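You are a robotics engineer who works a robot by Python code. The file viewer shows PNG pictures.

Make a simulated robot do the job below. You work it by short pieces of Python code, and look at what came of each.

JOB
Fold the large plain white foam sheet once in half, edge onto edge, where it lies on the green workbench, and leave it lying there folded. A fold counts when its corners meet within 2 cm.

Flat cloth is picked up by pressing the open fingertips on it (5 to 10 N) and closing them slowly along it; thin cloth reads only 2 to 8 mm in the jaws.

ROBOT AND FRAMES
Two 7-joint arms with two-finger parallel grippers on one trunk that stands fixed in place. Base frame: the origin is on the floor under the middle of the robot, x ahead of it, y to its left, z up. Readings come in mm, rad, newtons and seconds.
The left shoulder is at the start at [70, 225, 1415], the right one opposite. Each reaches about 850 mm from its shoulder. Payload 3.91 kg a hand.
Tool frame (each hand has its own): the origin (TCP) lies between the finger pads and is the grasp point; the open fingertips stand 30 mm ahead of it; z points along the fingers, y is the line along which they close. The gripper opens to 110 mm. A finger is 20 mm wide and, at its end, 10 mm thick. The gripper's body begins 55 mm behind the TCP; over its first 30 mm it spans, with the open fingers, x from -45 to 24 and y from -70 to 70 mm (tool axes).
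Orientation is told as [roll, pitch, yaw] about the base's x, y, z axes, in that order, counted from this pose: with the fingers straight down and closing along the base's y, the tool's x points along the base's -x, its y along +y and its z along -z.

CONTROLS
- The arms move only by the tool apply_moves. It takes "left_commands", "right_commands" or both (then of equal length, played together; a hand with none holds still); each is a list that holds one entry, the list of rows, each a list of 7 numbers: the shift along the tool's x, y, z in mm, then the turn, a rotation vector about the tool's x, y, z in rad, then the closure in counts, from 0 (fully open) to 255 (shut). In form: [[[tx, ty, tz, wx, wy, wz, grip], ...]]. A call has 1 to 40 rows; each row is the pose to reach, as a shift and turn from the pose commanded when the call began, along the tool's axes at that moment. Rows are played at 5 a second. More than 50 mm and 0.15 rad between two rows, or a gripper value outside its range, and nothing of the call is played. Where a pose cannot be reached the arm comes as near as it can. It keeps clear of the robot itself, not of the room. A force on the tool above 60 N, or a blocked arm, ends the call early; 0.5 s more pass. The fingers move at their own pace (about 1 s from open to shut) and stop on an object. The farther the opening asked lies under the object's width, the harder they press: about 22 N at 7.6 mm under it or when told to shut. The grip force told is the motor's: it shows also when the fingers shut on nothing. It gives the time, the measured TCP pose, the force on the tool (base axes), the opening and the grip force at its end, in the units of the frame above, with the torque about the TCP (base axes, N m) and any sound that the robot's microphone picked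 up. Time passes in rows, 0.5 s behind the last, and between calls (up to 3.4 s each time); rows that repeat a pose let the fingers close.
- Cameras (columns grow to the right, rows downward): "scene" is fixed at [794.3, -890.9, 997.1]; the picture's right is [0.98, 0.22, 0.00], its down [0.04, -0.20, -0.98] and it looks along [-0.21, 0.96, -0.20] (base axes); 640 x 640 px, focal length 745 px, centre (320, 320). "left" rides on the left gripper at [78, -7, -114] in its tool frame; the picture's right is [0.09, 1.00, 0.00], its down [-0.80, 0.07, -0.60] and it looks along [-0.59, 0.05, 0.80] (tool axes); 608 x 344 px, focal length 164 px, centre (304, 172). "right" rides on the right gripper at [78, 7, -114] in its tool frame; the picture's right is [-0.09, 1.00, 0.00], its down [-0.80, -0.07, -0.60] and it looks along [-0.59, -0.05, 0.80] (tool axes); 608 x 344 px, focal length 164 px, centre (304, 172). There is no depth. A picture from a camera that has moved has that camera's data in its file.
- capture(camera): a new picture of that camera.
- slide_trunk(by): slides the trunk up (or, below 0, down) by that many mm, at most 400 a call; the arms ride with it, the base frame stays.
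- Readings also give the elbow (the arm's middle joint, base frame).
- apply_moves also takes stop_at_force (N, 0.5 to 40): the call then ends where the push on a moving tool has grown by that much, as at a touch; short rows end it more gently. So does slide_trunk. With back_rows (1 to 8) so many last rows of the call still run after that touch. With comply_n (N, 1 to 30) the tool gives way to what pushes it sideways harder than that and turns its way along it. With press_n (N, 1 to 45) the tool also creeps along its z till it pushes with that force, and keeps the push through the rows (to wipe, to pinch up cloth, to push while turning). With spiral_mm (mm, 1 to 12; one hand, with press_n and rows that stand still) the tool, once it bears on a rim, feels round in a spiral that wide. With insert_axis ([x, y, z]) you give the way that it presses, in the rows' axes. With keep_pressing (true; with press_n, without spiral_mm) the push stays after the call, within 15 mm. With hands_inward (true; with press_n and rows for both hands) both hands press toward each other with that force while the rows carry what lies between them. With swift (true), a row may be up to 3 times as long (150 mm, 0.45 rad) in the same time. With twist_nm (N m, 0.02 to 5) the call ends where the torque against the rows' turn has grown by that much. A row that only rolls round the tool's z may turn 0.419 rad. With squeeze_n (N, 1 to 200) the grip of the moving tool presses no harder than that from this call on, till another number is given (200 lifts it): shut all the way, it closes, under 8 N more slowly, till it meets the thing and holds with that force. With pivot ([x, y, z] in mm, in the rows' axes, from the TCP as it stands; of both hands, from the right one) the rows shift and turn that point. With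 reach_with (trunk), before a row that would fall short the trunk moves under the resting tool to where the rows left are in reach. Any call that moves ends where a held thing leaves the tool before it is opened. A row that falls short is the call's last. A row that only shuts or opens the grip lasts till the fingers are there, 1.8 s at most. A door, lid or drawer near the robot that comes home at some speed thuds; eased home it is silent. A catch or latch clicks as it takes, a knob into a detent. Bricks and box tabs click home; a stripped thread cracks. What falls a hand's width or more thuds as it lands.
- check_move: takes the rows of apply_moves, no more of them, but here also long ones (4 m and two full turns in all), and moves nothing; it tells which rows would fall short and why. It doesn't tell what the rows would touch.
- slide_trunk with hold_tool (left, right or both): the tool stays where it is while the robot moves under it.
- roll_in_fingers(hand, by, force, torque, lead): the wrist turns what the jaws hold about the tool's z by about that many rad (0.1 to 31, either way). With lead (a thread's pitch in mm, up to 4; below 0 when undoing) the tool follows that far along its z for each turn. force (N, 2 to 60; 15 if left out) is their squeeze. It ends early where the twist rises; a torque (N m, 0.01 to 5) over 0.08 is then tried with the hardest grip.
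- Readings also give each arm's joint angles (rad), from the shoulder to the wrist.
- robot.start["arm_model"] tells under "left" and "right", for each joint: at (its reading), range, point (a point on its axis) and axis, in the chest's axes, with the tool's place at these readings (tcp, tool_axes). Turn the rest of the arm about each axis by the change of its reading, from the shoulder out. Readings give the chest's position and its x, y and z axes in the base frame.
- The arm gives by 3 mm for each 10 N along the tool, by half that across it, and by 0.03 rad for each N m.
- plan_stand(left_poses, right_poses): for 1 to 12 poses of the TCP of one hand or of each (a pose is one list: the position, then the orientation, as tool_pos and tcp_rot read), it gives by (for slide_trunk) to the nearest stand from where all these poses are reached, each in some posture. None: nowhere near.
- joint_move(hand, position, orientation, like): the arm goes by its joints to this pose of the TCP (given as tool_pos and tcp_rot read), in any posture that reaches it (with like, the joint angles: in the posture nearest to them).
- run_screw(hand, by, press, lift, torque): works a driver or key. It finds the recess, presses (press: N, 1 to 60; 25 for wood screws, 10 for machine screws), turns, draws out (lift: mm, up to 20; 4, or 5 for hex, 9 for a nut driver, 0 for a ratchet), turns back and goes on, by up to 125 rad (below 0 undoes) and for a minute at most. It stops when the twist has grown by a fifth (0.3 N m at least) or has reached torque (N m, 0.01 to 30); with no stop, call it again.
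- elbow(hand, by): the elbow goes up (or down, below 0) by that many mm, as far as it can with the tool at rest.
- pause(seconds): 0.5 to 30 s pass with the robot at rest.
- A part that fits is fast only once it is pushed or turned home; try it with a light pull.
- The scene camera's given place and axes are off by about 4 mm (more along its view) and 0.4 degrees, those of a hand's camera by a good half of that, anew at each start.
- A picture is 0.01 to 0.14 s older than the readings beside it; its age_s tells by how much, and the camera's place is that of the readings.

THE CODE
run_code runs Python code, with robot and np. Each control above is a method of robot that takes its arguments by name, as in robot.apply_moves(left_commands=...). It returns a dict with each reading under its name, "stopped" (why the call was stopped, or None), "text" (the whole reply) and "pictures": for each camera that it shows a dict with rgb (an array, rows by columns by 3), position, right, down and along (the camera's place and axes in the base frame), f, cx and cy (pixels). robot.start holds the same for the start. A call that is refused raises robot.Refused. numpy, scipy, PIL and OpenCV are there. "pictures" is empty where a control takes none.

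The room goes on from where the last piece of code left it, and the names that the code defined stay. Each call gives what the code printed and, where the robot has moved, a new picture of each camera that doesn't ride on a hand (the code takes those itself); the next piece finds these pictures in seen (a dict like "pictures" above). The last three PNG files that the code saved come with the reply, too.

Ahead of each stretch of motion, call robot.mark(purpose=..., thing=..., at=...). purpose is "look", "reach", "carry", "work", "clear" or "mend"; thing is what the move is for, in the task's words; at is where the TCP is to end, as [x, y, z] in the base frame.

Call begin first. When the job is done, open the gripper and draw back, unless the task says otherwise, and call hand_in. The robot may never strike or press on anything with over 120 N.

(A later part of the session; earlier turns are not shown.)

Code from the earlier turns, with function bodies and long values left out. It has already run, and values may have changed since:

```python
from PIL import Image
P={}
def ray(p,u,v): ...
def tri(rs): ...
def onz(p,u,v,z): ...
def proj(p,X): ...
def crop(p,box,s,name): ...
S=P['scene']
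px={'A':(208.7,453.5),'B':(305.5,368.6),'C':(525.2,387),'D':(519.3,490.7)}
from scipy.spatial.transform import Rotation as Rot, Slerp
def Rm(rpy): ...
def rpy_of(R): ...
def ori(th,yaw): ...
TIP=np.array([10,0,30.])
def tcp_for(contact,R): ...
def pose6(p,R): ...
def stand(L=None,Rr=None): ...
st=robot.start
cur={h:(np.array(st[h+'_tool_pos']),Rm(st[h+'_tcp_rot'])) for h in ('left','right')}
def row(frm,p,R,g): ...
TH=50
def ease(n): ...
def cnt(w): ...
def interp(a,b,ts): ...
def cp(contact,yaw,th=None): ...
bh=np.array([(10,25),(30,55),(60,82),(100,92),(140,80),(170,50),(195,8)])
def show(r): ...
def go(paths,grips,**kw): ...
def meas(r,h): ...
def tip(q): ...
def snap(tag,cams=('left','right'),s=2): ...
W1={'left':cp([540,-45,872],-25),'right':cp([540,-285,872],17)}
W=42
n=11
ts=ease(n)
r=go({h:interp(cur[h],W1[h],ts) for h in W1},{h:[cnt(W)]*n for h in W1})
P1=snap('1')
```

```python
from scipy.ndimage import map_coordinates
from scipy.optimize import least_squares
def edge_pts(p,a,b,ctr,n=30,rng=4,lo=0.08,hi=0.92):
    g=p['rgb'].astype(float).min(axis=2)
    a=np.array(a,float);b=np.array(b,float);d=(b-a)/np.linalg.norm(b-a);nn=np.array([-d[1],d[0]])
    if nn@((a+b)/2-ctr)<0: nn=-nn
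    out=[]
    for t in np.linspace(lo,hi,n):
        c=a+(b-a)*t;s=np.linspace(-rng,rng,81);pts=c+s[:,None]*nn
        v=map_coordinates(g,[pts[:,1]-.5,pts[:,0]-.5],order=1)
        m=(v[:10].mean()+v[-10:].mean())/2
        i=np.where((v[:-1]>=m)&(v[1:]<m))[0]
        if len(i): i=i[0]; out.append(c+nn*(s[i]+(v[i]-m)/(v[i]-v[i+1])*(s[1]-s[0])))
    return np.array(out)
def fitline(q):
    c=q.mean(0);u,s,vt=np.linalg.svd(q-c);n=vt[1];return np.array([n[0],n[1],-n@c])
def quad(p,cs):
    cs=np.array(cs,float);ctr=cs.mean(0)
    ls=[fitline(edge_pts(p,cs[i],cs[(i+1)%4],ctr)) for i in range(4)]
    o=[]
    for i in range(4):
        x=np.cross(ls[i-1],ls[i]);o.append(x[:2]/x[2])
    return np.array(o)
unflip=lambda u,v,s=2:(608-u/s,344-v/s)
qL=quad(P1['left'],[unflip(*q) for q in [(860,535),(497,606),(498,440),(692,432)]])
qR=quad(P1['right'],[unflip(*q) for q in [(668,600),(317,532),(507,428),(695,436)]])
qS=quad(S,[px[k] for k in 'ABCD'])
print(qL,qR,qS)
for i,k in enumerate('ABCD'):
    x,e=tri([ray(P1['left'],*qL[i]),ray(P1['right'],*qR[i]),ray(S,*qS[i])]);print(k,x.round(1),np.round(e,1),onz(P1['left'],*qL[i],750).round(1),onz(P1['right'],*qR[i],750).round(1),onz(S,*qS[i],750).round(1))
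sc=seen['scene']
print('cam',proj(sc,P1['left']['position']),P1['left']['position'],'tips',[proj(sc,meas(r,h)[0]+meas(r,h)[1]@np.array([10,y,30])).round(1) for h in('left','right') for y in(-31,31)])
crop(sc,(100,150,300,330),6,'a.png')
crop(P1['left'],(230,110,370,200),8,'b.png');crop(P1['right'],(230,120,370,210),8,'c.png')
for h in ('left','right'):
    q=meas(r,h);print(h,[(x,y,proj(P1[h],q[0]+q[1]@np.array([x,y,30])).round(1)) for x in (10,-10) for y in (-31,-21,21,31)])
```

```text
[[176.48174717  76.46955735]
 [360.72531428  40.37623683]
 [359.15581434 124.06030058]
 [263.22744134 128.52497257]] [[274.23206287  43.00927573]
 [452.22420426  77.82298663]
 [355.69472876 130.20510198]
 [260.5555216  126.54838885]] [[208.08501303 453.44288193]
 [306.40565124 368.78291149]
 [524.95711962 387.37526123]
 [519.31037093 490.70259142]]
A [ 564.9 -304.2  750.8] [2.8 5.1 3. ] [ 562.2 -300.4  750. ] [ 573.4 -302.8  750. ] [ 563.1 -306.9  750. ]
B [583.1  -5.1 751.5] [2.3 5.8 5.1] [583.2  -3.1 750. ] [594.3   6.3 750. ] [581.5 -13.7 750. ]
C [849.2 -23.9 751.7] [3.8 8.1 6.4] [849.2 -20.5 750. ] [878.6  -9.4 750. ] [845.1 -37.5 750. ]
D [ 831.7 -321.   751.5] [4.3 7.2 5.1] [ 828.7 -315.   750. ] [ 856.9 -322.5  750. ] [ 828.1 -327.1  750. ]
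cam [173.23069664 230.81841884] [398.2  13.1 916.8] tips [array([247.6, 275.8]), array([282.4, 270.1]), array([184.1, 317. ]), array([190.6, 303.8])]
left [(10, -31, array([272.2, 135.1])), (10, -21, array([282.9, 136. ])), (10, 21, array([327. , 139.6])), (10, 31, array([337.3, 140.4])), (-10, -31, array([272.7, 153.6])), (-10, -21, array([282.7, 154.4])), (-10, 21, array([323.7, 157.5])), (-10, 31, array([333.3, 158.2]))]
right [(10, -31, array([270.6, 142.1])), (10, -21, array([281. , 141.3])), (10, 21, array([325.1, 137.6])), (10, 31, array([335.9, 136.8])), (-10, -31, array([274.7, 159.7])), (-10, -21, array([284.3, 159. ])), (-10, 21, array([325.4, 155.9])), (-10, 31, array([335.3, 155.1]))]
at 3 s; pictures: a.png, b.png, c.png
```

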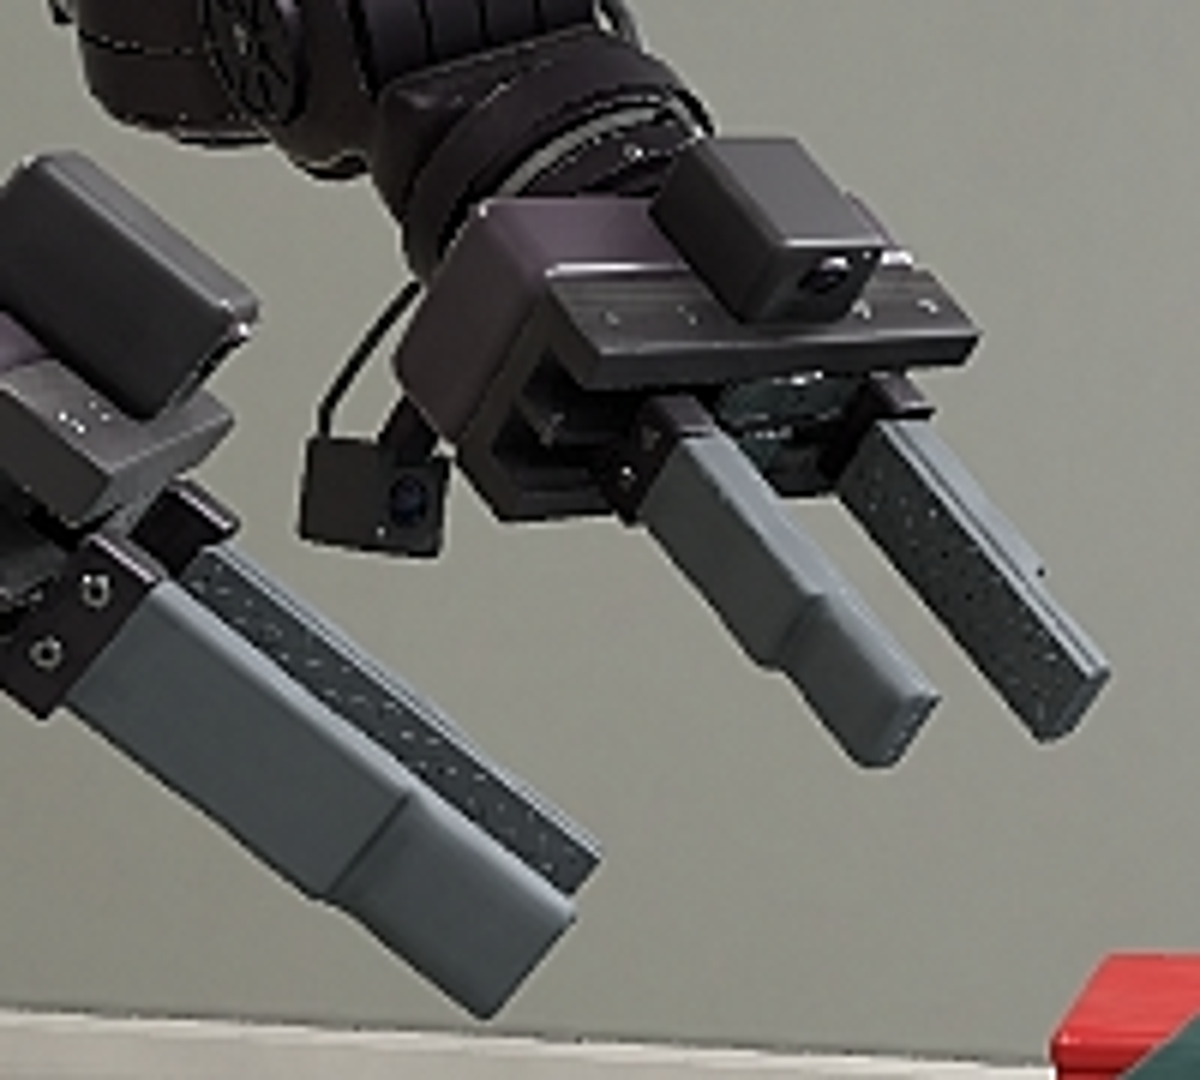

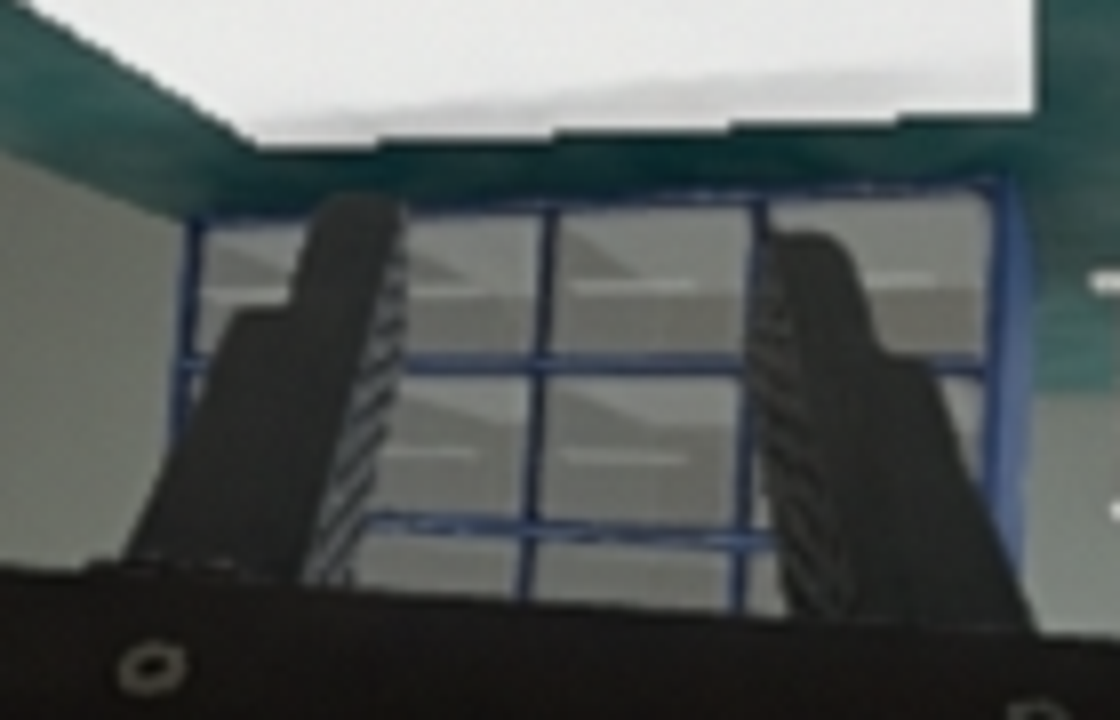

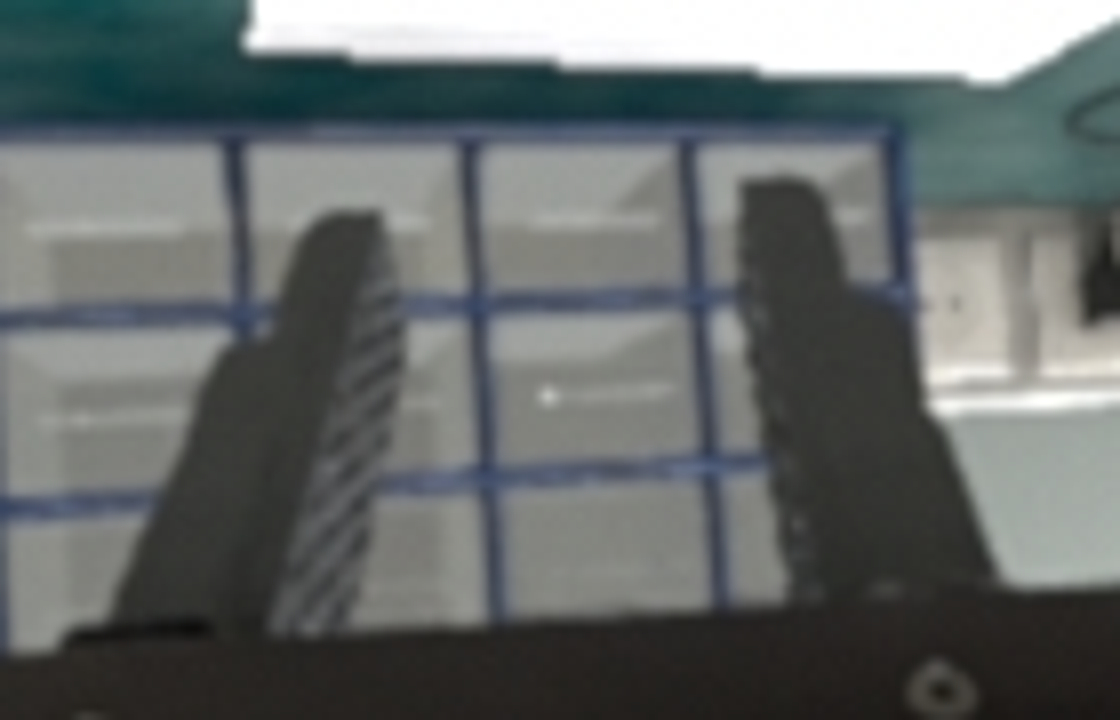

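```python
def corr(p,e):
    M=np.array([p['right'],p['down'],p['along']]).T
    q=dict(p);q['position']=np.array(p['position'])+M@e[:3]
    M2=M@Rot.from_rotvec(e[3:6]).as_matrix();q['right'],q['down'],q['along']=M2.T;return q
r1=r
def tp(rr,h,v): q=meas(rr,h);return q[0]+q[1]@np.array(v,float)
known=[('left',P1['left'],tp(r1,'left',[10,-26,30]),(274.7,134.2),.7),('left',P1['left'],tp(r1,'left',[10,26,30]),(331,138.9),.7),
 ('right',P1['right'],tp(r1,'right',[10,-26,30]),(273,146.4),.7),('right',P1['right'],tp(r1,'right',[10,26,30]),(327.6,142.2),.7),
 ('scene',S,tp(r1,'left',[10,-31,30]),(244.5,278.2),1.),('scene',S,tp(r1,'right',[10,-31,30]),(180.8,320.3),1.),('scene',S,tp(r1,'left',[10,21,30]),(273.7,274.2),1.)]
obs=[('left',P1['left'],i,qL[i],.5) for i in range(4)]+[('right',P1['right'],i,qR[i],.7) for i in range(4)]+[('scene',S,i,qS[i],.5) for i in range(4)]
obs+=[('left',P['left'],0,(123,191),.8),('right',P['right'],0,(289,182),.8),('right',P['right'],1,(417.5,178.5),.8)]
def corners(x):
    cx,cy,z,a,lx,ly=x[18:24];u=np.array([np.cos(a),np.sin(a),0]);v=np.array([-np.sin(a),np.cos(a),0]);c=np.array([cx,cy,z])
    return np.array([c-u*lx/2-v*ly/2,c-u*lx/2+v*ly/2,c+u*lx/2+v*ly/2,c+u*lx/2-v*ly/2])
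IDX={'left':0,'right':6,'scene':12}
def res(x):
    o=[];C=corners(x)
    for c,p,X,uv,s in known: o+=list((proj(corr(p,x[IDX[c]:IDX[c]+6]),X)-uv)/s)
    for c,p,i,uv,s in obs: o+=list((proj(corr(p,x[IDX[c]:IDX[c]+6]),C[i])-uv)/s)
    for c,i in IDX.items():
        k=1 if c=='scene' else .6
        o+=list(x[i:i+6]/(k*np.array([4,4,7,.007,.007,.007])))
    return np.array(o)
x0=np.r_[np.zeros(18),707,-163,750,-.06,267,298]
sol=least_squares(res,x0,x_scale=np.r_[[1,1,1,.002,.002,.002]*3,1,1,1,.005,1,1]);X=sol.x
np.set_printoptions(suppress=True,precision=3,linewidth=150)
print(X[:18].reshape(3,6),X[18:],sol.cost);print(corners(X).round(1));print(res(X).round(1))
print(np.sqrt(np.diag(np.linalg.inv(sol.jac.T@sol.jac)))[18:])
```

```text
[[ 2.083  0.612 -0.104 -0.003 -0.001 -0.002]
 [ 2.195 -3.653 -1.935  0.004  0.003  0.002]
 [-0.936 -3.048 -2.677  0.001  0.006 -0.007]] [ 708.292 -159.972  750.683   -0.065  268.841  299.474] 11.220539567021293
[[ 564.5 -300.7  750.7]
 [ 583.9   -1.8  750.7]
 [ 852.1  -19.3  750.7]
 [ 832.7 -318.1  750.7]]
[ 1.4  0.4 -1.   0.1  0.5  0.1 -0.5 -0.2 -0.2  0.6  0.3  0.2  0.  -0.1  1.   0.4 -0.2 -0.7  0.3  0.  -0.7 -0.1  0.3 -0.3 -0.7 -0.4  0.3 -0.8  0.6
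 -0.8 -0.2 -0.2 -0.2  0.3  0.6 -0.3 -0.2 -0.1 -1.3  0.3 -0.3  0.2  0.5  1.3  0.9  0.3 -0.  -0.6 -0.3 -0.4  0.9 -1.5 -0.5  0.9  0.7  0.4 -0.2 -0.8
 -0.4  0.1  0.9 -1. ]
[1.057 0.727 0.715 0.002 1.422 1.191]
at 3 s; pictures: none, as the robot has not moved
```

```python
CS=corners(X);ang=X[21];U=np.array([np.cos(ang),np.sin(ang),0]);V=np.array([-np.sin(ang),np.cos(ang),0]);ZS=X[20]
AL=35;al=np.radians(AL)
sg={'left':1,'right':-1};far={'left':CS[2],'right':CS[3]};near={'left':CS[1],'right':CS[0]}
cdir={h:np.sin(al)*U+sg[h]*np.cos(al)*V for h in sg}
yaw0={h:np.degrees(ang)-sg[h]*AL for h in sg}
pin={h:far[h]-9*U-10*sg[h]*V-W/2*cdir[h] for h in sg}
print(pin,yaw0)
r=robot.slide_trunk(by=-400,hold_tool='both');print(r['text'])
```

```text
{'left': array([829.369, -45.042, 750.683]), 'right': array([ 813.489, -289.596,  750.683])} {'left': np.float64(-38.715314050860336), 'right': np.float64(31.284685949139664)}
t: 6.7
left_tool_pos: [524.7, -38.3, 902.3]
left_tcp_rot: [0.001, -0.871, -0.441]
left_ft_force: [-0.4, 0.3, -0.2]
left_torque: [-0.02, -0.04, 0.0]
left_gripper_width: 42.0
left_grip_force: 0.1
left_joint angles: [0.192, 0.183, -0.735, 1.88, 0.07, -1.068, 0.314]
left_elbow: [139.8, 267.7, 930.2]
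right_tool_pos: [524.2, -289.5, 900.7]
right_tcp_rot: [0.0, -0.872, 0.299]
right_ft_force: [0.0, 0.6, 0.4]
right_torque: [0.02, 0.0, 0.0]
right_gripper_width: 41.8
right_grip_force: 0.1
right_joint angles: [0.112, -0.155, 0.682, 1.937, -1.293, -1.023, 0.367]
right_elbow: [120.5, -190.2, 928.0]
right hand out of reach, approached as far as the arm can: row 1
trunk travel left (down, up): [-712.0, 228.0]
chest position: [4.7, -0.7, 1218.3]
chest axes: [[1.0, 0.0, -0.0031], [0.0, 1.0, 0.0007], [0.0031, -0.0007, 1.0]]
at 7 s; pictures: scene
```

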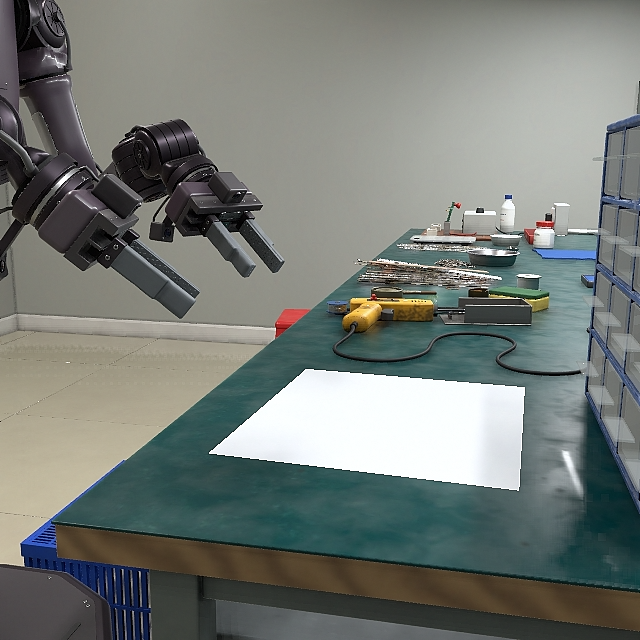

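```python
AM=st['arm_model']
def fk(h,q,chest=(4,-0.9,1415)):
    m=AM[h];T=np.eye(4);pts=[]
    for i in range(7):
        p=np.array(m['point'][i]);a=np.array(m['axis'][i]);a=a/np.linalg.norm(a)
        pts.append((T@np.r_[p,1])[:3]+chest)
        Ri=Rot.from_rotvec(a*(q[i]-m['at'][i])).as_matrix();Ti=np.eye(4);Ti[:3,:3]=Ri;Ti[:3,3]=p-Ri@p;T=T@Ti
    Rt=Rot.from_matrix(T[:3,:3]@np.array(m['tool_axes']).T).as_matrix()
    return (T@np.r_[m['tcp'],1])[:3]+chest,Rt,np.array(pts)
for h in sg:
    p,R,pts=fk(h,r[h+'_joint angles'],r['chest position']);print(p,rpy_of(R),pts[3])
def ik(h,pose,q0,cz,fix=None):
    lo,hi=np.array(AM[h]['range']).T
    def f(q):
        p,R,_=fk(h,q,(4.5,-.8,cz));o=list(p-pose[0])+list(300*Rot.from_matrix(R.T@pose[1]).as_rotvec())+list(.05*(q-q0))
        if fix is not None:o.append(100*(q[2]-fix))
        return o
    s=least_squares(f,np.clip(q0,lo+1e-3,hi-1e-3),bounds=(lo,hi));return s.x,np.linalg.norm(s.fun[:6])
for h,yy in (('left',(-60,-75,-90)),('right',(52,67,82))):
  for y in yy:
    pose=cp(near[h]+34*U-sg[h]*45*V+[0,0,5],y);print(h,y)
    for q3 in (-1.5,-1.1,-.8,-.4,0,.4,.8,1.1,1.5):
        q,e=ik(h,pose,np.array([.8,.2,q3,1.3,0,-1,0]),925,q3)
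        if e<1: pts=fk(h,q,(4.5,-.8,925))[2];print('  ',q.round(2),pts[3].round(),pts[4].round())
```

```text
[523.997 -38.682 905.194] [ 0.002 -0.879 -0.442] [143.414 266.311 929.528]
[ 523.113 -289.188  902.94 ] [-0.005 -0.876  0.305] [ 120.813 -191.278  924.084]
left -60
   [ 1.58  0.57 -1.5   1.58 -0.78  0.04  1.56] [335. 370. 930.] [503. 140. 953.]
   [ 1.31  0.5  -1.1   1.53 -1.02 -0.13  1.37] [336. 354. 865.] [513. 147. 951.]
   [ 1.13  0.39 -0.8   1.49 -1.2  -0.3   1.23] [333. 325. 817.] [522. 154. 945.]
   [ 0.94  0.15 -0.4   1.43 -1.44 -0.61  1.05] [323. 261. 765.] [536. 163. 928.]
left -75
   [ 1.59  0.52 -1.5   1.4  -0.83  0.33  1.29] [342. 356. 932.] [538. 150. 956.]
   [ 1.35  0.45 -1.1   1.33 -1.11  0.13  1.08] [345. 338. 875.] [551. 158. 956.]
   [ 1.2   0.34 -0.8   1.27 -1.3  -0.07  0.95] [345. 312. 835.] [562. 166. 951.]
left -90
   [ 1.61  0.39 -1.5   1.12 -0.99  0.6   0.95] [356. 320. 937.] [580. 145. 964.]
   [ 1.43  0.3  -1.1   0.99 -1.31  0.34  0.71] [361. 297. 894.] [599. 155. 965.]
right 52
   [ 1.59  1.25 -1.5   1.67 -0.85  0.38  1.25] [ 184. -504.  930.] [ 451. -407.  956.]
   [ 1.28  1.22 -1.1   1.65 -0.99  0.31  1.18] [ 189. -501.  900.] [ 455. -411.  957.]
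   [ 1.07  1.15 -0.8   1.62 -1.12  0.24  1.11] [ 196. -494.  874.] [ 458. -416.  958.]
   [ 0.85  0.99 -0.4   1.57 -1.34  0.07  1.  ] [ 213. -471.  826.] [ 464. -426.  955.]
right 67
   [ 1.61  1.13 -1.5   1.43 -1.02  0.62  0.93] [ 218. -487.  933.] [ 494. -421.  964.]
   [ 1.35  1.08 -1.1   1.38 -1.22  0.5   0.81] [ 227. -481.  900.] [ 500. -429.  966.]
   [ 1.17  1.   -0.8   1.33 -1.38  0.37  0.73] [ 238. -470.  871.] [ 505. -437.  965.]
right 82
   [ 1.63  0.9  -1.5   1.06 -1.37  0.8   0.43] [ 273. -448.  940.] [ 555. -424.  976.]
at 7 s; pictures: none, as the robot has not moved
```

```python
for h in sg: cur[h]=meas(r,h)
W2={h:cp(pin[h]+[-65,0,95],yaw0[h]) for h in sg}
def foldpath(h,start,end,y0,y1,th1,n,H=88):
    out=[]
    for t in ease(n):
        ph=np.pi*t; s=0.65*(1-np.cos(ph))/2+0.35*t
        c=start+(end-start)*s+np.array([0,0,H*np.sin(ph)])
        out.append(cp(c,y0+(y1-y0)*t,TH+(th1-TH)*t))
    return out
for dy,th1 in ((25,50),(40,50),(50,42),(70,35)):
    seq={}
    for h in sg:
        s0=pin[h]-W/2*cdir[h]; e=s0-2*((s0-CS.mean(0))@U)*U; up=np.array([0,0,290.])
        seq[h]=[W2[h],(W2[h][0]+up,W2[h][1]),cp(pin[h]+up+[0,0,15],yaw0[h]),cp(pin[h]+up,yaw0[h])]+foldpath(h,s0+up,e+up+[0,0,6],yaw0[h],yaw0[h]-sg[h]*dy,th1,14)
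    rr=robot.check_move(left_commands=[[row(cur['left'],*q,162) for q in seq['left']]],right_commands=[[row(cur['right'],*q,162) for q in seq['right']]])
    print(dy,th1,rr['text'])
```

```text
25 50 every row is in reach
40 50 every row is in reach
50 42 every row is in reach
70 35 every row is in reach
at 7 s; pictures: scene
```

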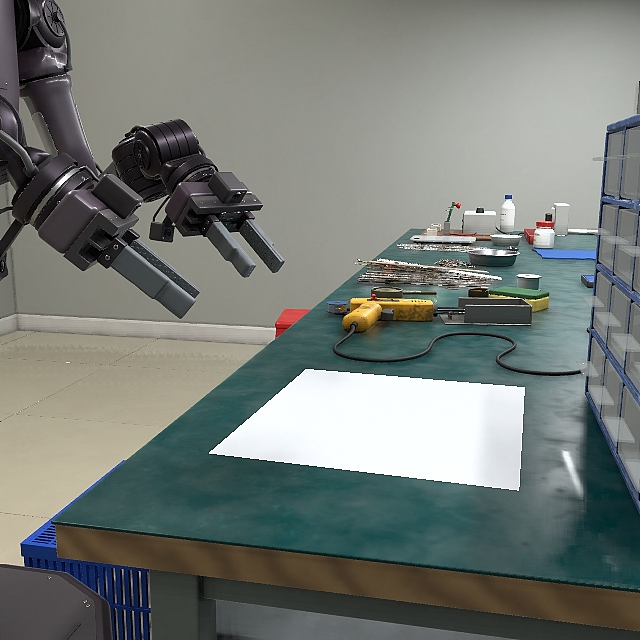

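```python
robot.mark(purpose='reach',thing='far corners of the white foam sheet',at=[float(v) for v in cp(pin['left'],yaw0['left'])[0]])
n=9;ts=ease(n)
r=go({h:interp(cur[h],W2[h],ts) for h in W2},{h:[cnt(W)]*n for h in W2})
if r['stopped'] is None and 'out of reach' not in r['text']:
    r=robot.slide_trunk(by=-(r['chest position'][2]-930),hold_tool='both');print(r['text'])
r2=r
P2=snap('2')
```

```text
t: 9.6
left_tool_pos: [751.6, -33.9, 871.3]
left_tcp_rot: [-0.001, -0.874, -0.669]
left_ft_force: [0.4, 0.2, 0.0]
left_torque: [0.0, -0.01, -0.01]
left_gripper_width: 42.0
left_grip_force: 0.1
left_joint angles: [0.834, -0.124, -0.278, 0.703, -0.468, -0.611, 0.12]
left_elbow: [302.6, 181.5, 1032.1]
right_tool_pos: [735.5, -300.0, 871.5]
right_tcp_rot: [-0.002, -0.874, 0.543]
right_ft_force: [-0.3, -0.3, 1.0]
right_torque: [0.01, 0.0, 0.01]
right_gripper_width: 41.8
right_grip_force: 0.2
right_joint angles: [0.728, 0.216, 0.363, 0.822, -0.902, -0.764, -0.077]
right_elbow: [277.5, -295.5, 1010.6]
left joints allow a turn about the tool's z of: [5.236, -0.698]
right joints allow a turn about the tool's z of: [6.283, -4.887]
trunk travel left (down, up): [-712.0, 228.0]
chest position: [5.4, -1.9, 1216.5]
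chest axes: [[1.0, 0.0, -0.0052], [0.0, 1.0, 0.0012], [0.0052, -0.0012, 1.0]]
t: 14.3
left_tool_pos: [752.0, -33.0, 872.8]
left_tcp_rot: [-0.002, -0.875, -0.667]
left_ft_force: [0.0, 0.2, 0.7]
left_torque: [-0.04, 0.0, -0.01]
left_gripper_width: 42.0
left_grip_force: 0.0
left_joint angles: [1.171, -0.237, 0.028, 0.927, -0.813, -1.199, 0.38]
left_elbow: [346.1, 157.8, 840.1]
right_tool_pos: [735.5, -299.7, 871.3]
right_tcp_rot: [-0.002, -0.871, 0.544]
right_ft_force: [0.1, -0.1, -0.2]
right_torque: [-0.01, 0.01, -0.03]
right_gripper_width: 41.8
right_grip_force: 0.1
right_joint angles: [1.25, 0.175, 0.579, 0.853, -1.482, -1.342, 0.501]
right_elbow: [351.6, -288.2, 855.6]
trunk travel left (down, up): [-425.0, 515.0]
chest position: [5.9, -1.6, 932.4]
chest axes: [[1.0, 0.0, -0.0056], [0.0, 1.0, 0.0013], [0.0056, -0.0013, 1.0]]
at 14 s; pictures: scene, left_2.png, right_2.png
```

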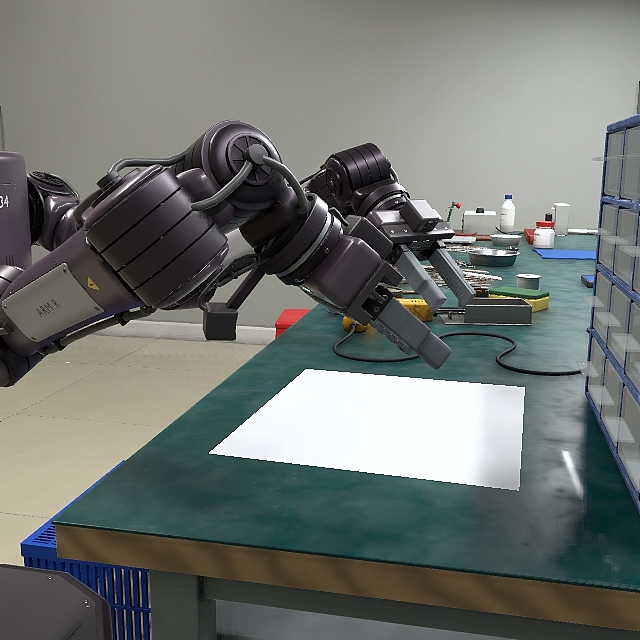

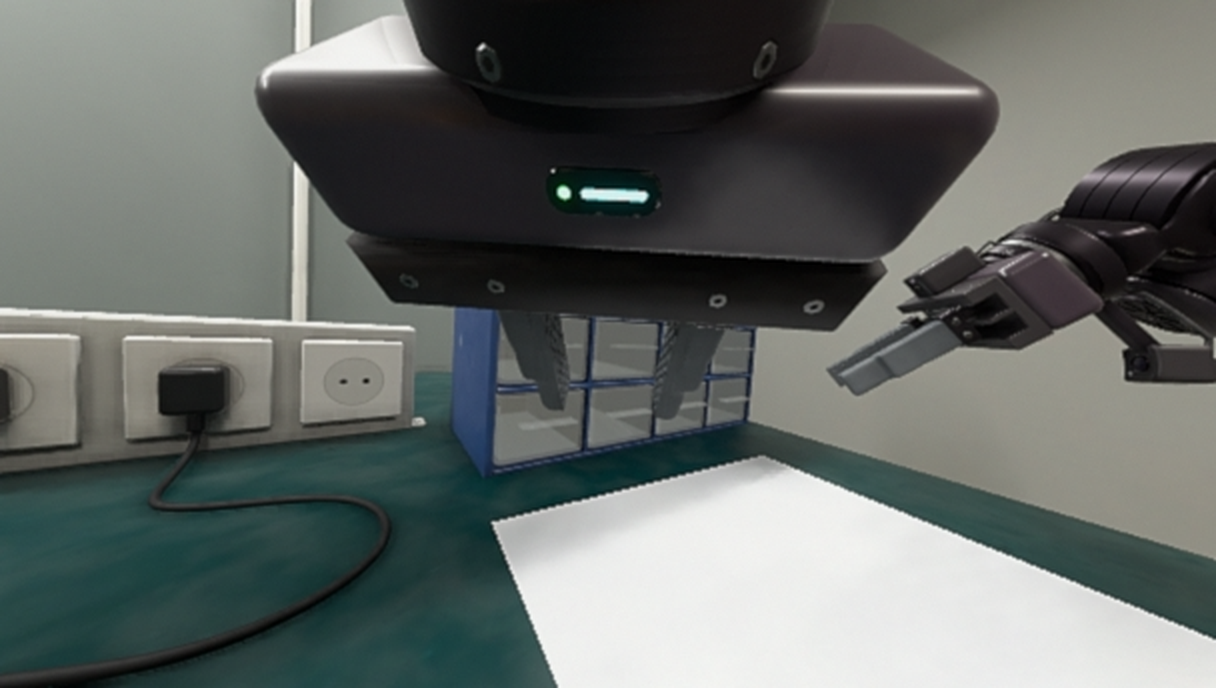

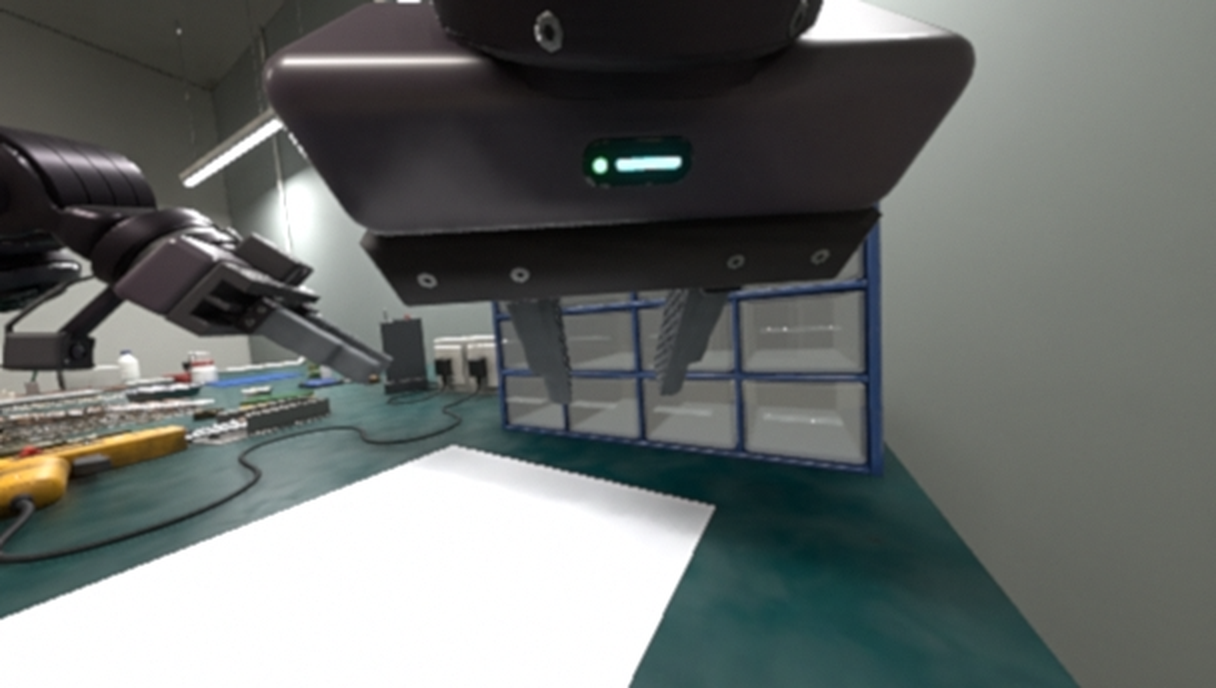

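```python
def cam(p,c): return corr(p,X[IDX[c]:IDX[c]+6])
def corner(p,c,a,b):
    c,a,b=map(np.array,(c,a,b));ctr=(a+b+c)/3
    x=np.cross(fitline(edge_pts(p,c,a,ctr)),fitline(edge_pts(p,c,b,ctr)));return x[:2]/x[2]
cL=corner(P2['left'],unflip(492,522),unflip(550,672),unflip(760,457))
cR=corner(P2['right'],unflip(715,507),unflip(636,675),unflip(456,446))
print(onz(cam(P2['left'],'left'),*cL,ZS),CS[2]);print(onz(cam(P2['right'],'right'),*cR,ZS),CS[3])
for h in sg: cur[h]=meas(r2,h)
for dy,th1 in ((25,50),(40,50),(50,42),(70,35)):
    seq={}
    for h in sg:
        s0=pin[h]-W/2*cdir[h]; e=s0-2*((s0-CS.mean(0))@U)*U
        seq[h]=interp(cur[h],cp(pin[h]+[0,0,8],yaw0[h]),ease(6))+[cp(pin[h]+[0,0,-4],yaw0[h]),cp(s0,yaw0[h])]+foldpath(h,s0,e+[0,0,6],yaw0[h],yaw0[h]-sg[h]*dy,th1,20)
    rr=robot.check_move(left_commands=[[row(cur['left'],*q,162) for q in seq['left']]],right_commands=[[row(cur['right'],*q,162) for q in seq['right']]])
    print(dy,th1,rr['text'])
```

```text
[854.677 -18.661 750.683] [852.133 -19.26  750.683]
[ 835.187 -319.696  750.683] [ 832.727 -318.104  750.683]
25 50 right hand would fall short: row 16, 17, 18, 19, 20, 21, 22, 23, 24, 25, 26, 27, 28 (row 16: the arm would meet the robot's body; short by 5.0 mm and 0.0 rad; another posture of the arm reaches the last pose; with reach_with the robot looks for a place from which the rows are in reach)
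40 50 right hand would fall short: row 16, 17, 18, 19, 20, 21, 22, 23, 24, 25, 26, 27, 28 (row 16: the arm would meet the robot's body; short by 5.0 mm and 0.017 rad; another posture of the arm reaches the last pose; with reach_with the robot looks for a place from which the rows are in reach)
50 42 right hand would fall short: row 17, 18, 19, 20, 21, 22, 23, 24, 25, 26, 27, 28 (row 17: the arm would meet the robot's body; short by 15.0 mm and 0.052 rad; another posture of the arm reaches the last pose; with reach_with the robot looks for a place from which the rows are in reach)
70 35 right hand would fall short: row 18, 19, 20, 21, 22, 23, 24, 25, 26, 27, 28 (row 18: the arm would meet the robot's body; short by 6.0 mm and 0.035 rad; another posture of the arm reaches the last pose; with reach_with the robot looks for a place from which the rows are in reach)
at 14 s; pictures: scene
```

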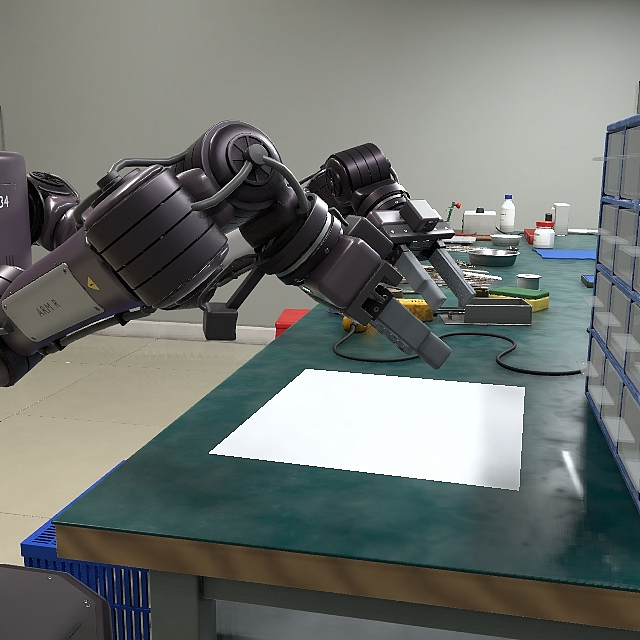

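```python
q0=np.array(r2['right_joint angles']);ch=r2['chest position']
p_,R_,pts=fk('right',q0,(4.5,-.8,932.4));print(p_,rpy_of(R_),pts[3],pts[5])
for off in ([-65,0,95],[-40,0,70],[-30,0,60],[-15,0,60]):
    tgt=cp(pin['right']+off,yaw0['right'])
    for q3 in (-.6,-1.0,-1.3):
        q,e=ik('right',tgt,np.array([1.3,.6,q3,.8,-.5,-.3,1]),932.4,q3)
        path=[fk('right',q0+(q-q0)*t,(4.5,-.8,932.4)) for t in np.linspace(0,1,11)]
        tips=np.array([a[0]+a[1]@TIP for a in path]);lin=tips[0]+np.outer(np.linspace(0,1,11),tips[-1]-tips[0])
        print(off,q.round(2),round(e,1),'elbow',path[-1][2][3].round(),'dev mid',(tips-lin)[5].round(),'min z',tips[:,2].min().round(),'max x',tips[:,0].max().round())
```

```text
[ 732.874 -299.124  877.344] [-0.01  -0.877  0.549] [ 355.179 -288.162  856.822] [ 607.253 -373.778  998.779]
[-65, 0, 95] [ 1.37  0.67 -0.6   0.93 -1.32 -0.27  1.01] 0.0 elbow [ 313. -402.  902.] dev mid [15.  5. 55.] min z 846.0 max x 763.0
[-65, 0, 95] [ 1.52  0.77 -1.    1.   -1.18 -0.01  1.17] 0.0 elbow [ 298. -422.  932.] dev mid [23. 19. 93.] min z 846.0 max x 771.0
[-65, 0, 95] [ 1.66  0.82 -1.3   1.05 -1.06  0.15  1.29] 0.0 elbow [ 288. -432.  957.] dev mid [ 29.  35. 124.] min z 846.0 max x 778.0
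[-40, 0, 70] [ 1.38  0.59 -0.6   0.76 -1.25 -0.28  0.88] 0.0 elbow [ 325. -383.  902.] dev mid [11. 22. 44.] min z 821.0 max x 776.0
[-40, 0, 70] [ 1.51  0.68 -1.    0.83 -1.14 -0.01  1.06] 0.0 elbow [ 315. -402.  928.] dev mid [19. 36. 75.] min z 821.0 max x 784.0
[-40, 0, 70] [ 1.62  0.73 -1.3   0.89 -1.02  0.17  1.21] 0.0 elbow [ 307. -411.  950.] dev mid [ 27.  52. 102.] min z 821.0 max x 792.0
[-30, 0, 60] [ 1.4   0.56 -0.6   0.68 -1.22 -0.28  0.82] 0.0 elbow [ 331. -374.  905.] dev mid [10. 31. 40.] min z 811.0 max x 784.0
[-30, 0, 60] [ 1.51  0.64 -1.    0.75 -1.12 -0.    1.01] 0.0 elbow [ 322. -391.  928.] dev mid [18. 46. 67.] min z 811.0 max x 790.0
[-30, 0, 60] [ 1.61  0.69 -1.3   0.81 -1.01  0.18  1.17] 0.0 elbow [ 315. -401.  948.] dev mid [25. 60. 92.] min z 811.0 max x 798.0
[-15, 0, 60] [ 1.47  0.49 -0.6   0.49 -1.2  -0.29  0.71] 0.0 elbow [ 342. -356.  923.] dev mid [ 7. 50. 32.] min z 811.0 max x 798.0
[-15, 0, 60] [ 1.55  0.55 -1.    0.56 -1.13  0.01  0.92] 0.0 elbow [ 336. -368.  940.] dev mid [13. 68. 50.] min z 811.0 max x 800.0
[-15, 0, 60] [ 1.63  0.6  -1.3   0.65 -1.02  0.2   1.1 ] 0.0 elbow [ 329. -378.  954.] dev mid [20. 81. 70.] min z 811.0 max x 805.0
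at 14 s; pictures: none, as the robot has not moved
```

```python
r=robot.elbow(hand='right',by=80);print(r['text'])
```

```text
t: 14.8
left_tool_pos: [752.1, -33.0, 872.3]
left_tcp_rot: [-0.002, -0.875, -0.667]
left_ft_force: [0.7, 0.3, -0.1]
left_torque: [0.01, -0.01, 0.01]
left_gripper_width: 42.0
left_grip_force: 0.0
left_joint angles: [1.171, -0.237, 0.028, 0.927, -0.813, -1.199, 0.38]
left_elbow: [346.4, 156.4, 839.7]
right_tool_pos: [735.5, -299.7, 870.9]
right_tcp_rot: [-0.002, -0.871, 0.544]
right_ft_force: [-0.4, 0.5, 0.0]
right_torque: [-0.03, -0.01, 0.01]
right_gripper_width: 41.8
right_grip_force: 0.0
right_joint angles: [1.25, 0.175, 0.579, 0.855, -1.48, -1.342, 0.499]
right_elbow: [351.6, -288.2, 855.6]
right hand out of reach, approached as far as the arm can: row 1
trunk travel left (down, up): [-425.0, 515.0]
chest position: [6.0, -1.6, 932.4]
chest axes: [[1.0, 0.0, -0.0056], [0.0, 1.0, 0.0013], [0.0056, -0.0013, 1.0]]
at 15 s; pictures: scene
```

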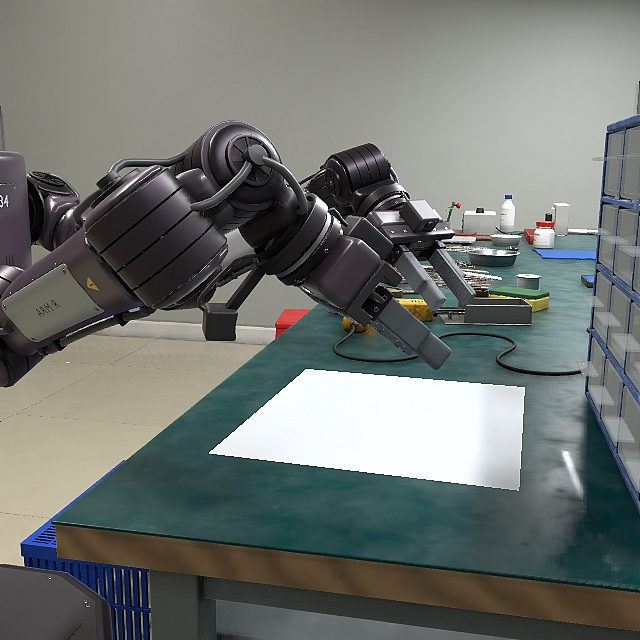

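```python
AMr=AM['right']['range'];AM['right']['range']=[list(a) for a in AMr];AM['right']['range'][4]=[-2,2]
for off in ([-65,0,95],[-15,0,30],[0,0,8]):
    tgt=cp(pin['right']+off,yaw0['right']);print(off);q=q0.copy()
    for q3 in (1.,.8,.6,.4,.2,0,-.3,-.6,-1.):
        q,e=ik('right',tgt,q,932.4,q3);print('  ',q.round(2),round(e,1),fk('right',q,(4.5,-.8,932.4))[2][3].round())
AM['right']['range']=AMr
h='right'
for dy,th1 in ((-30,50),(-15,50),(0,50),(0,35),(30,20),(60,10)):
    s0=pin[h]-W/2*cdir[h]; e=s0-2*((s0-CS.mean(0))@U)*U
    seq=interp(cur[h],cp(pin[h]+[0,0,8],yaw0[h]),ease(6))+[cp(pin[h]+[0,0,-4],yaw0[h]),cp(s0,yaw0[h])]+foldpath(h,s0,e+[0,0,6],yaw0[h],yaw0[h]-sg[h]*dy,th1,20)
    rr=robot.check_move(right_commands=[[row(cur['right'],*q,162) for q in seq]])
    print(dy,th1,rr['text'][:260])
```

```text
[-65, 0, 95]
   [ 1.24 -0.06  0.9   1.05 -1.12 -1.66 -0.02] 7.8 [ 359. -223.  847.]
   [ 1.24  0.03  0.8   0.95 -1.28 -1.56  0.2 ] 0.0 [ 359. -248.  850.]
   [ 1.25  0.16  0.6   0.85 -1.46 -1.36  0.47] 0.0 [ 355. -285.  855.]
   [ 1.24  0.26  0.4   0.83 -1.49 -1.16  0.6 ] 0.0 [ 350. -310.  858.]
   [ 1.24  0.35  0.2   0.83 -1.49 -0.97  0.69] 0.0 [ 343. -332.  861.]
   [ 1.25  0.44  0.    0.84 -1.46 -0.78  0.77] 0.0 [ 336. -352.  868.]
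   [ 1.3   0.56 -0.3   0.88 -1.4  -0.51  0.89] 0.0 [ 324. -379.  882.]
   [ 1.37  0.67 -0.6   0.93 -1.32 -0.27  1.01] 0.0 [ 313. -402.  902.]
   [ 1.52  0.77 -1.    1.   -1.18 -0.01  1.17] 0.0 [ 298. -422.  932.]
[-15, 0, 30]
   [ 1.45 -0.12  1.    0.7   0.95 -1.19 -2.  ] 0.0 [ 370. -207.  908.]
   [ 1.29 -0.13  0.8   0.86  0.59 -1.36 -1.58] 0.0 [ 363. -200.  865.]
   [ 1.17  0.11  0.6   0.77 -0.83 -1.28 -0.18] 0.0 [ 351. -269.  831.]
   [ 1.2   0.23  0.4   0.65 -1.02 -1.09  0.1 ] 0.0 [ 348. -301.  845.]
   [ 1.23  0.31  0.2   0.59 -1.11 -0.92  0.26] 0.0 [ 346. -321.  858.]
   [ 1.27  0.38  0.    0.55 -1.15 -0.75  0.39] 0.0 [ 344. -335.  871.]
   [ 1.33  0.45 -0.3   0.53 -1.17 -0.5   0.55] 0.0 [ 341. -349.  888.]
   [ 1.4   0.5  -0.6   0.54 -1.16 -0.27  0.7 ] 0.0 [ 338. -360.  903.]
   [ 1.48  0.57 -1.    0.61 -1.08  0.02  0.93] 0.0 [ 332. -374.  922.]
[0, 0, 8]
   [ 1.41 -0.09  1.    0.64  0.75 -1.16 -1.83] 0.0 [ 370. -216.  897.]
   [ 1.25 -0.09  0.8   0.79  0.27 -1.32 -1.3 ] 0.0 [ 360. -212.  851.]
   [ 1.17  0.11  0.6   0.69 -0.66 -1.22 -0.35] 0.0 [ 352. -268.  834.]
   [ 1.21  0.23  0.4   0.56 -0.88 -1.05 -0.06] 0.0 [ 350. -300.  849.]
   [ 1.26  0.3   0.2   0.46 -0.98 -0.88  0.11] 0.0 [ 349. -318.  866.]
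   [ 1.32  0.35  0.    0.4  -1.04 -0.72  0.24] 0.0 [ 349. -329.  882.]
   [ 1.4   0.4  -0.3   0.32 -1.08 -0.48  0.39] 0.0 [ 349. -335.  904.]
   [ 1.46  0.42 -0.6   0.29 -1.09 -0.24  0.54] 0.0 [ 350. -336.  920.]
   [ 1.51  0.46 -1.    0.37 -1.05  0.06  0.79] 0.0 [ 348. -343.  928.]
-30 50 right hand would fall short: row 18, 19, 20, 21, 22, 23, 24, 25, 26, 27, 28 (row 18: the arm would meet the robot's body; short by 12.0 mm and 0.017 rad; another posture of the arm reaches the last pose; with reach_with the robot looks for a place from which t
-15 50 right hand would fall short: row 17, 18, 19, 20, 21, 22, 23, 24, 25, 26, 27, 28 (row 17: the arm would meet the robot's body; short by 8.0 mm and 0.0 rad; another posture of the arm reaches the last pose; with reach_with the robot looks for a place from which 
0 50 right hand would fall short: row 17, 18, 19, 20, 21, 22, 23, 24, 25, 26, 27, 28 (row 17: the arm would meet the robot's body; short by 15.0 mm and 0.0 rad; another posture of the arm reaches the last pose; with reach_with the robot looks for a place from which
0 35 right hand would fall short: row 16, 17, 18, 19, 20, 21, 22, 23, 24, 25, 26, 27, 28 (row 16: the arm would meet the robot's body; short by 4.0 mm and 0.0 rad; another posture of the arm reaches the last pose; with reach_with the robot looks for a place from wh
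30 20 right hand would fall short: row 17, 18, 19, 20, 21, 22, 23, 24, 25, 26, 27, 28 (row 17: the arm would meet the robot's body; short by 14.0 mm and 0.035 rad; another posture of the arm reaches the last pose; with reach_with the robot looks for a place from whi
60 10 right hand would fall short: row 18, 19, 20, 21, 22, 23, 24, 25, 26, 27, 28 (row 18: the arm would meet the robot's body; short by 4.0 mm and 0.017 rad; another posture of the arm reaches the last pose; with reach_with the robot looks for a place from which th
at 15 s; pictures: scene
```

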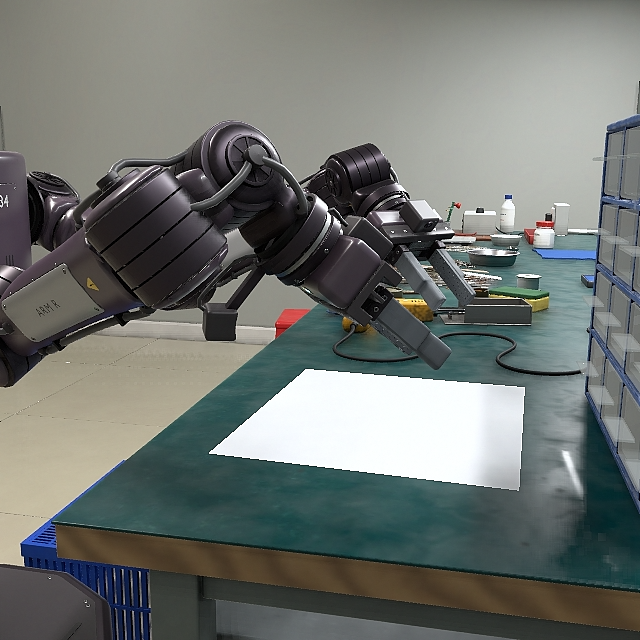

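```python
tgt=cp(pin['right']+[-30,0,62],yaw0['right'])
q,e=ik('right',tgt,np.array([1.4,.6,-.8,.7,-1.1,-.1,.9]),932.4,-.8);print(q,e)
robot.mark(purpose='reach',thing='far right corner of the white foam sheet',at=[float(v) for v in cp(pin['right'],yaw0['right'])[0]])
p6=pose6(*tgt)
r=robot.joint_move(hand='right',position=p6[:3],orientation=p6[3:],like=[float(v) for v in q]);print(r['text'])
cur['right']=tgt
for dy,th1 in ((25,50),(40,50),(50,42),(70,35)):
    seq={}
    for h in sg:
        s0=pin[h]-W/2*cdir[h]; e=s0-2*((s0-CS.mean(0))@U)*U
        seq[h]=interp(cur[h],cp(pin[h]+[0,0,8],yaw0[h]),ease(6))+[cp(pin[h]+[0,0,-4],yaw0[h]),cp(s0,yaw0[h])]+foldpath(h,s0,e+[0,0,6],yaw0[h],yaw0[h]-sg[h]*dy,th1,20)
    rr=robot.check_move(left_commands=[[row(cur['left'],*q,162) for q in seq['left']]],right_commands=[[row(cur['right'],*q,162) for q in seq['right']]])
    print(dy,th1,rr['text'])
```

```text
[ 1.453  0.601 -0.8    0.705 -1.185 -0.137  0.912] 1.4093676905789736e-06
t: 17.7
left_tool_pos: [752.0, -32.8, 872.2]
left_tcp_rot: [0.0, -0.874, -0.67]
left_ft_force: [0.7, 0.8, -0.1]
left_torque: [0.01, -0.03, 0.01]
left_gripper_width: 42.0
left_grip_force: 0.0
left_joint angles: [1.173, -0.237, 0.031, 0.93, -0.817, -1.203, 0.382]
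left_elbow: [347.9, 153.8, 833.8]
right_tool_pos: [771.7, -297.8, 840.5]
right_tcp_rot: [-0.001, -0.874, 0.55]
right_ft_force: [-0.1, 0.2, 0.1]
right_torque: [-0.01, 0.01, 0.0]
right_gripper_width: 41.8
right_grip_force: 0.1
right_joint angles: [1.456, 0.611, -0.796, 0.733, -1.194, -0.143, 0.925]
right_elbow: [320.8, -384.1, 916.0]
trunk travel left (down, up): [-425.0, 515.0]
chest position: [4.2, -1.2, 930.3]
chest axes: [[1.0, 0.0, -0.0052], [0.0, 1.0, 0.0015], [0.0052, -0.0015, 1.0]]
25 50 every row is in reach
40 50 every row is in reach
50 42 every row is in reach
70 35 every row is in reach
at 18 s; pictures: scene
```

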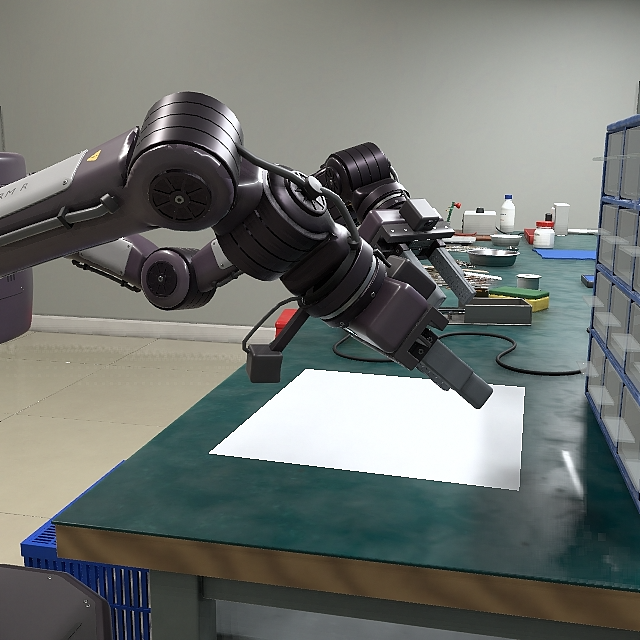

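```python
for h in sg: pin[h]=pin[h]+1.0*U
robot.mark(purpose='reach',thing='far corners of the white foam sheet',at=[float(v) for v in cp(pin['left'],yaw0['left'])[0]])
n=8;ts=ease(n)
paths={}
for h in sg:
    end=cp(pin[h]+[0,0,6],yaw0[h]);pp=interp(cur[h],end,ts)
    paths[h]=[(p+np.array([0,0,10*np.sin(np.pi*t)]),R) for (p,R),t in zip(pp,ts)]
r=go(paths,{h:[cnt(W)]*n for h in sg})
for h in sg: print(h,tip(meas(r,h)).round(1),pin[h].round(1))
r3=r;P3=snap('3')
crop(seen['scene'] if False else robot.capture(camera='scene')['pictures']['scene'],(330,300,600,520),5,'a.png')
```

```text
t: 19.9
left_tool_pos: [819.9, -36.7, 783.2]
left_tcp_rot: [0.0, -0.872, -0.679]
left_ft_force: [0.8, -0.6, -0.2]
left_torque: [0.0, 0.01, 0.01]
left_gripper_width: 42.0
left_grip_force: 0.1
left_joint angles: [1.421, -0.211, 0.007, 0.209, -0.464, -0.768, -0.012]
left_elbow: [365.1, 159.5, 905.6]
right_tool_pos: [803.6, -299.9, 784.2]
right_tcp_rot: [-0.002, -0.871, 0.55]
right_ft_force: [0.0, -0.3, -0.1]
right_torque: [-0.03, 0.02, 0.01]
right_gripper_width: 41.8
right_grip_force: 0.0
right_joint angles: [1.536, 0.421, -0.906, 0.276, -1.077, -0.007, 0.693]
right_elbow: [352.2, -333.1, 931.5]
left joints allow a turn about the tool's z of: [2.967, -1.396]
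right joints allow a turn about the tool's z of: [5.934, -5.061]
trunk travel left (down, up): [-425.0, 515.0]
chest position: [6.4, -1.0, 930.2]
chest axes: [[1.0, 0.0, -0.006], [0.0, 1.0, 0.0014], [0.006, -0.0014, 1.0]]
left [832.8 -47.1 756.2] [830.4 -45.1 750.7]
right [ 817.7 -291.3  757.2] [ 814.5 -289.7  750.7]
at 20 s; pictures: scene, left_3.png, right_3.png, a.png
```

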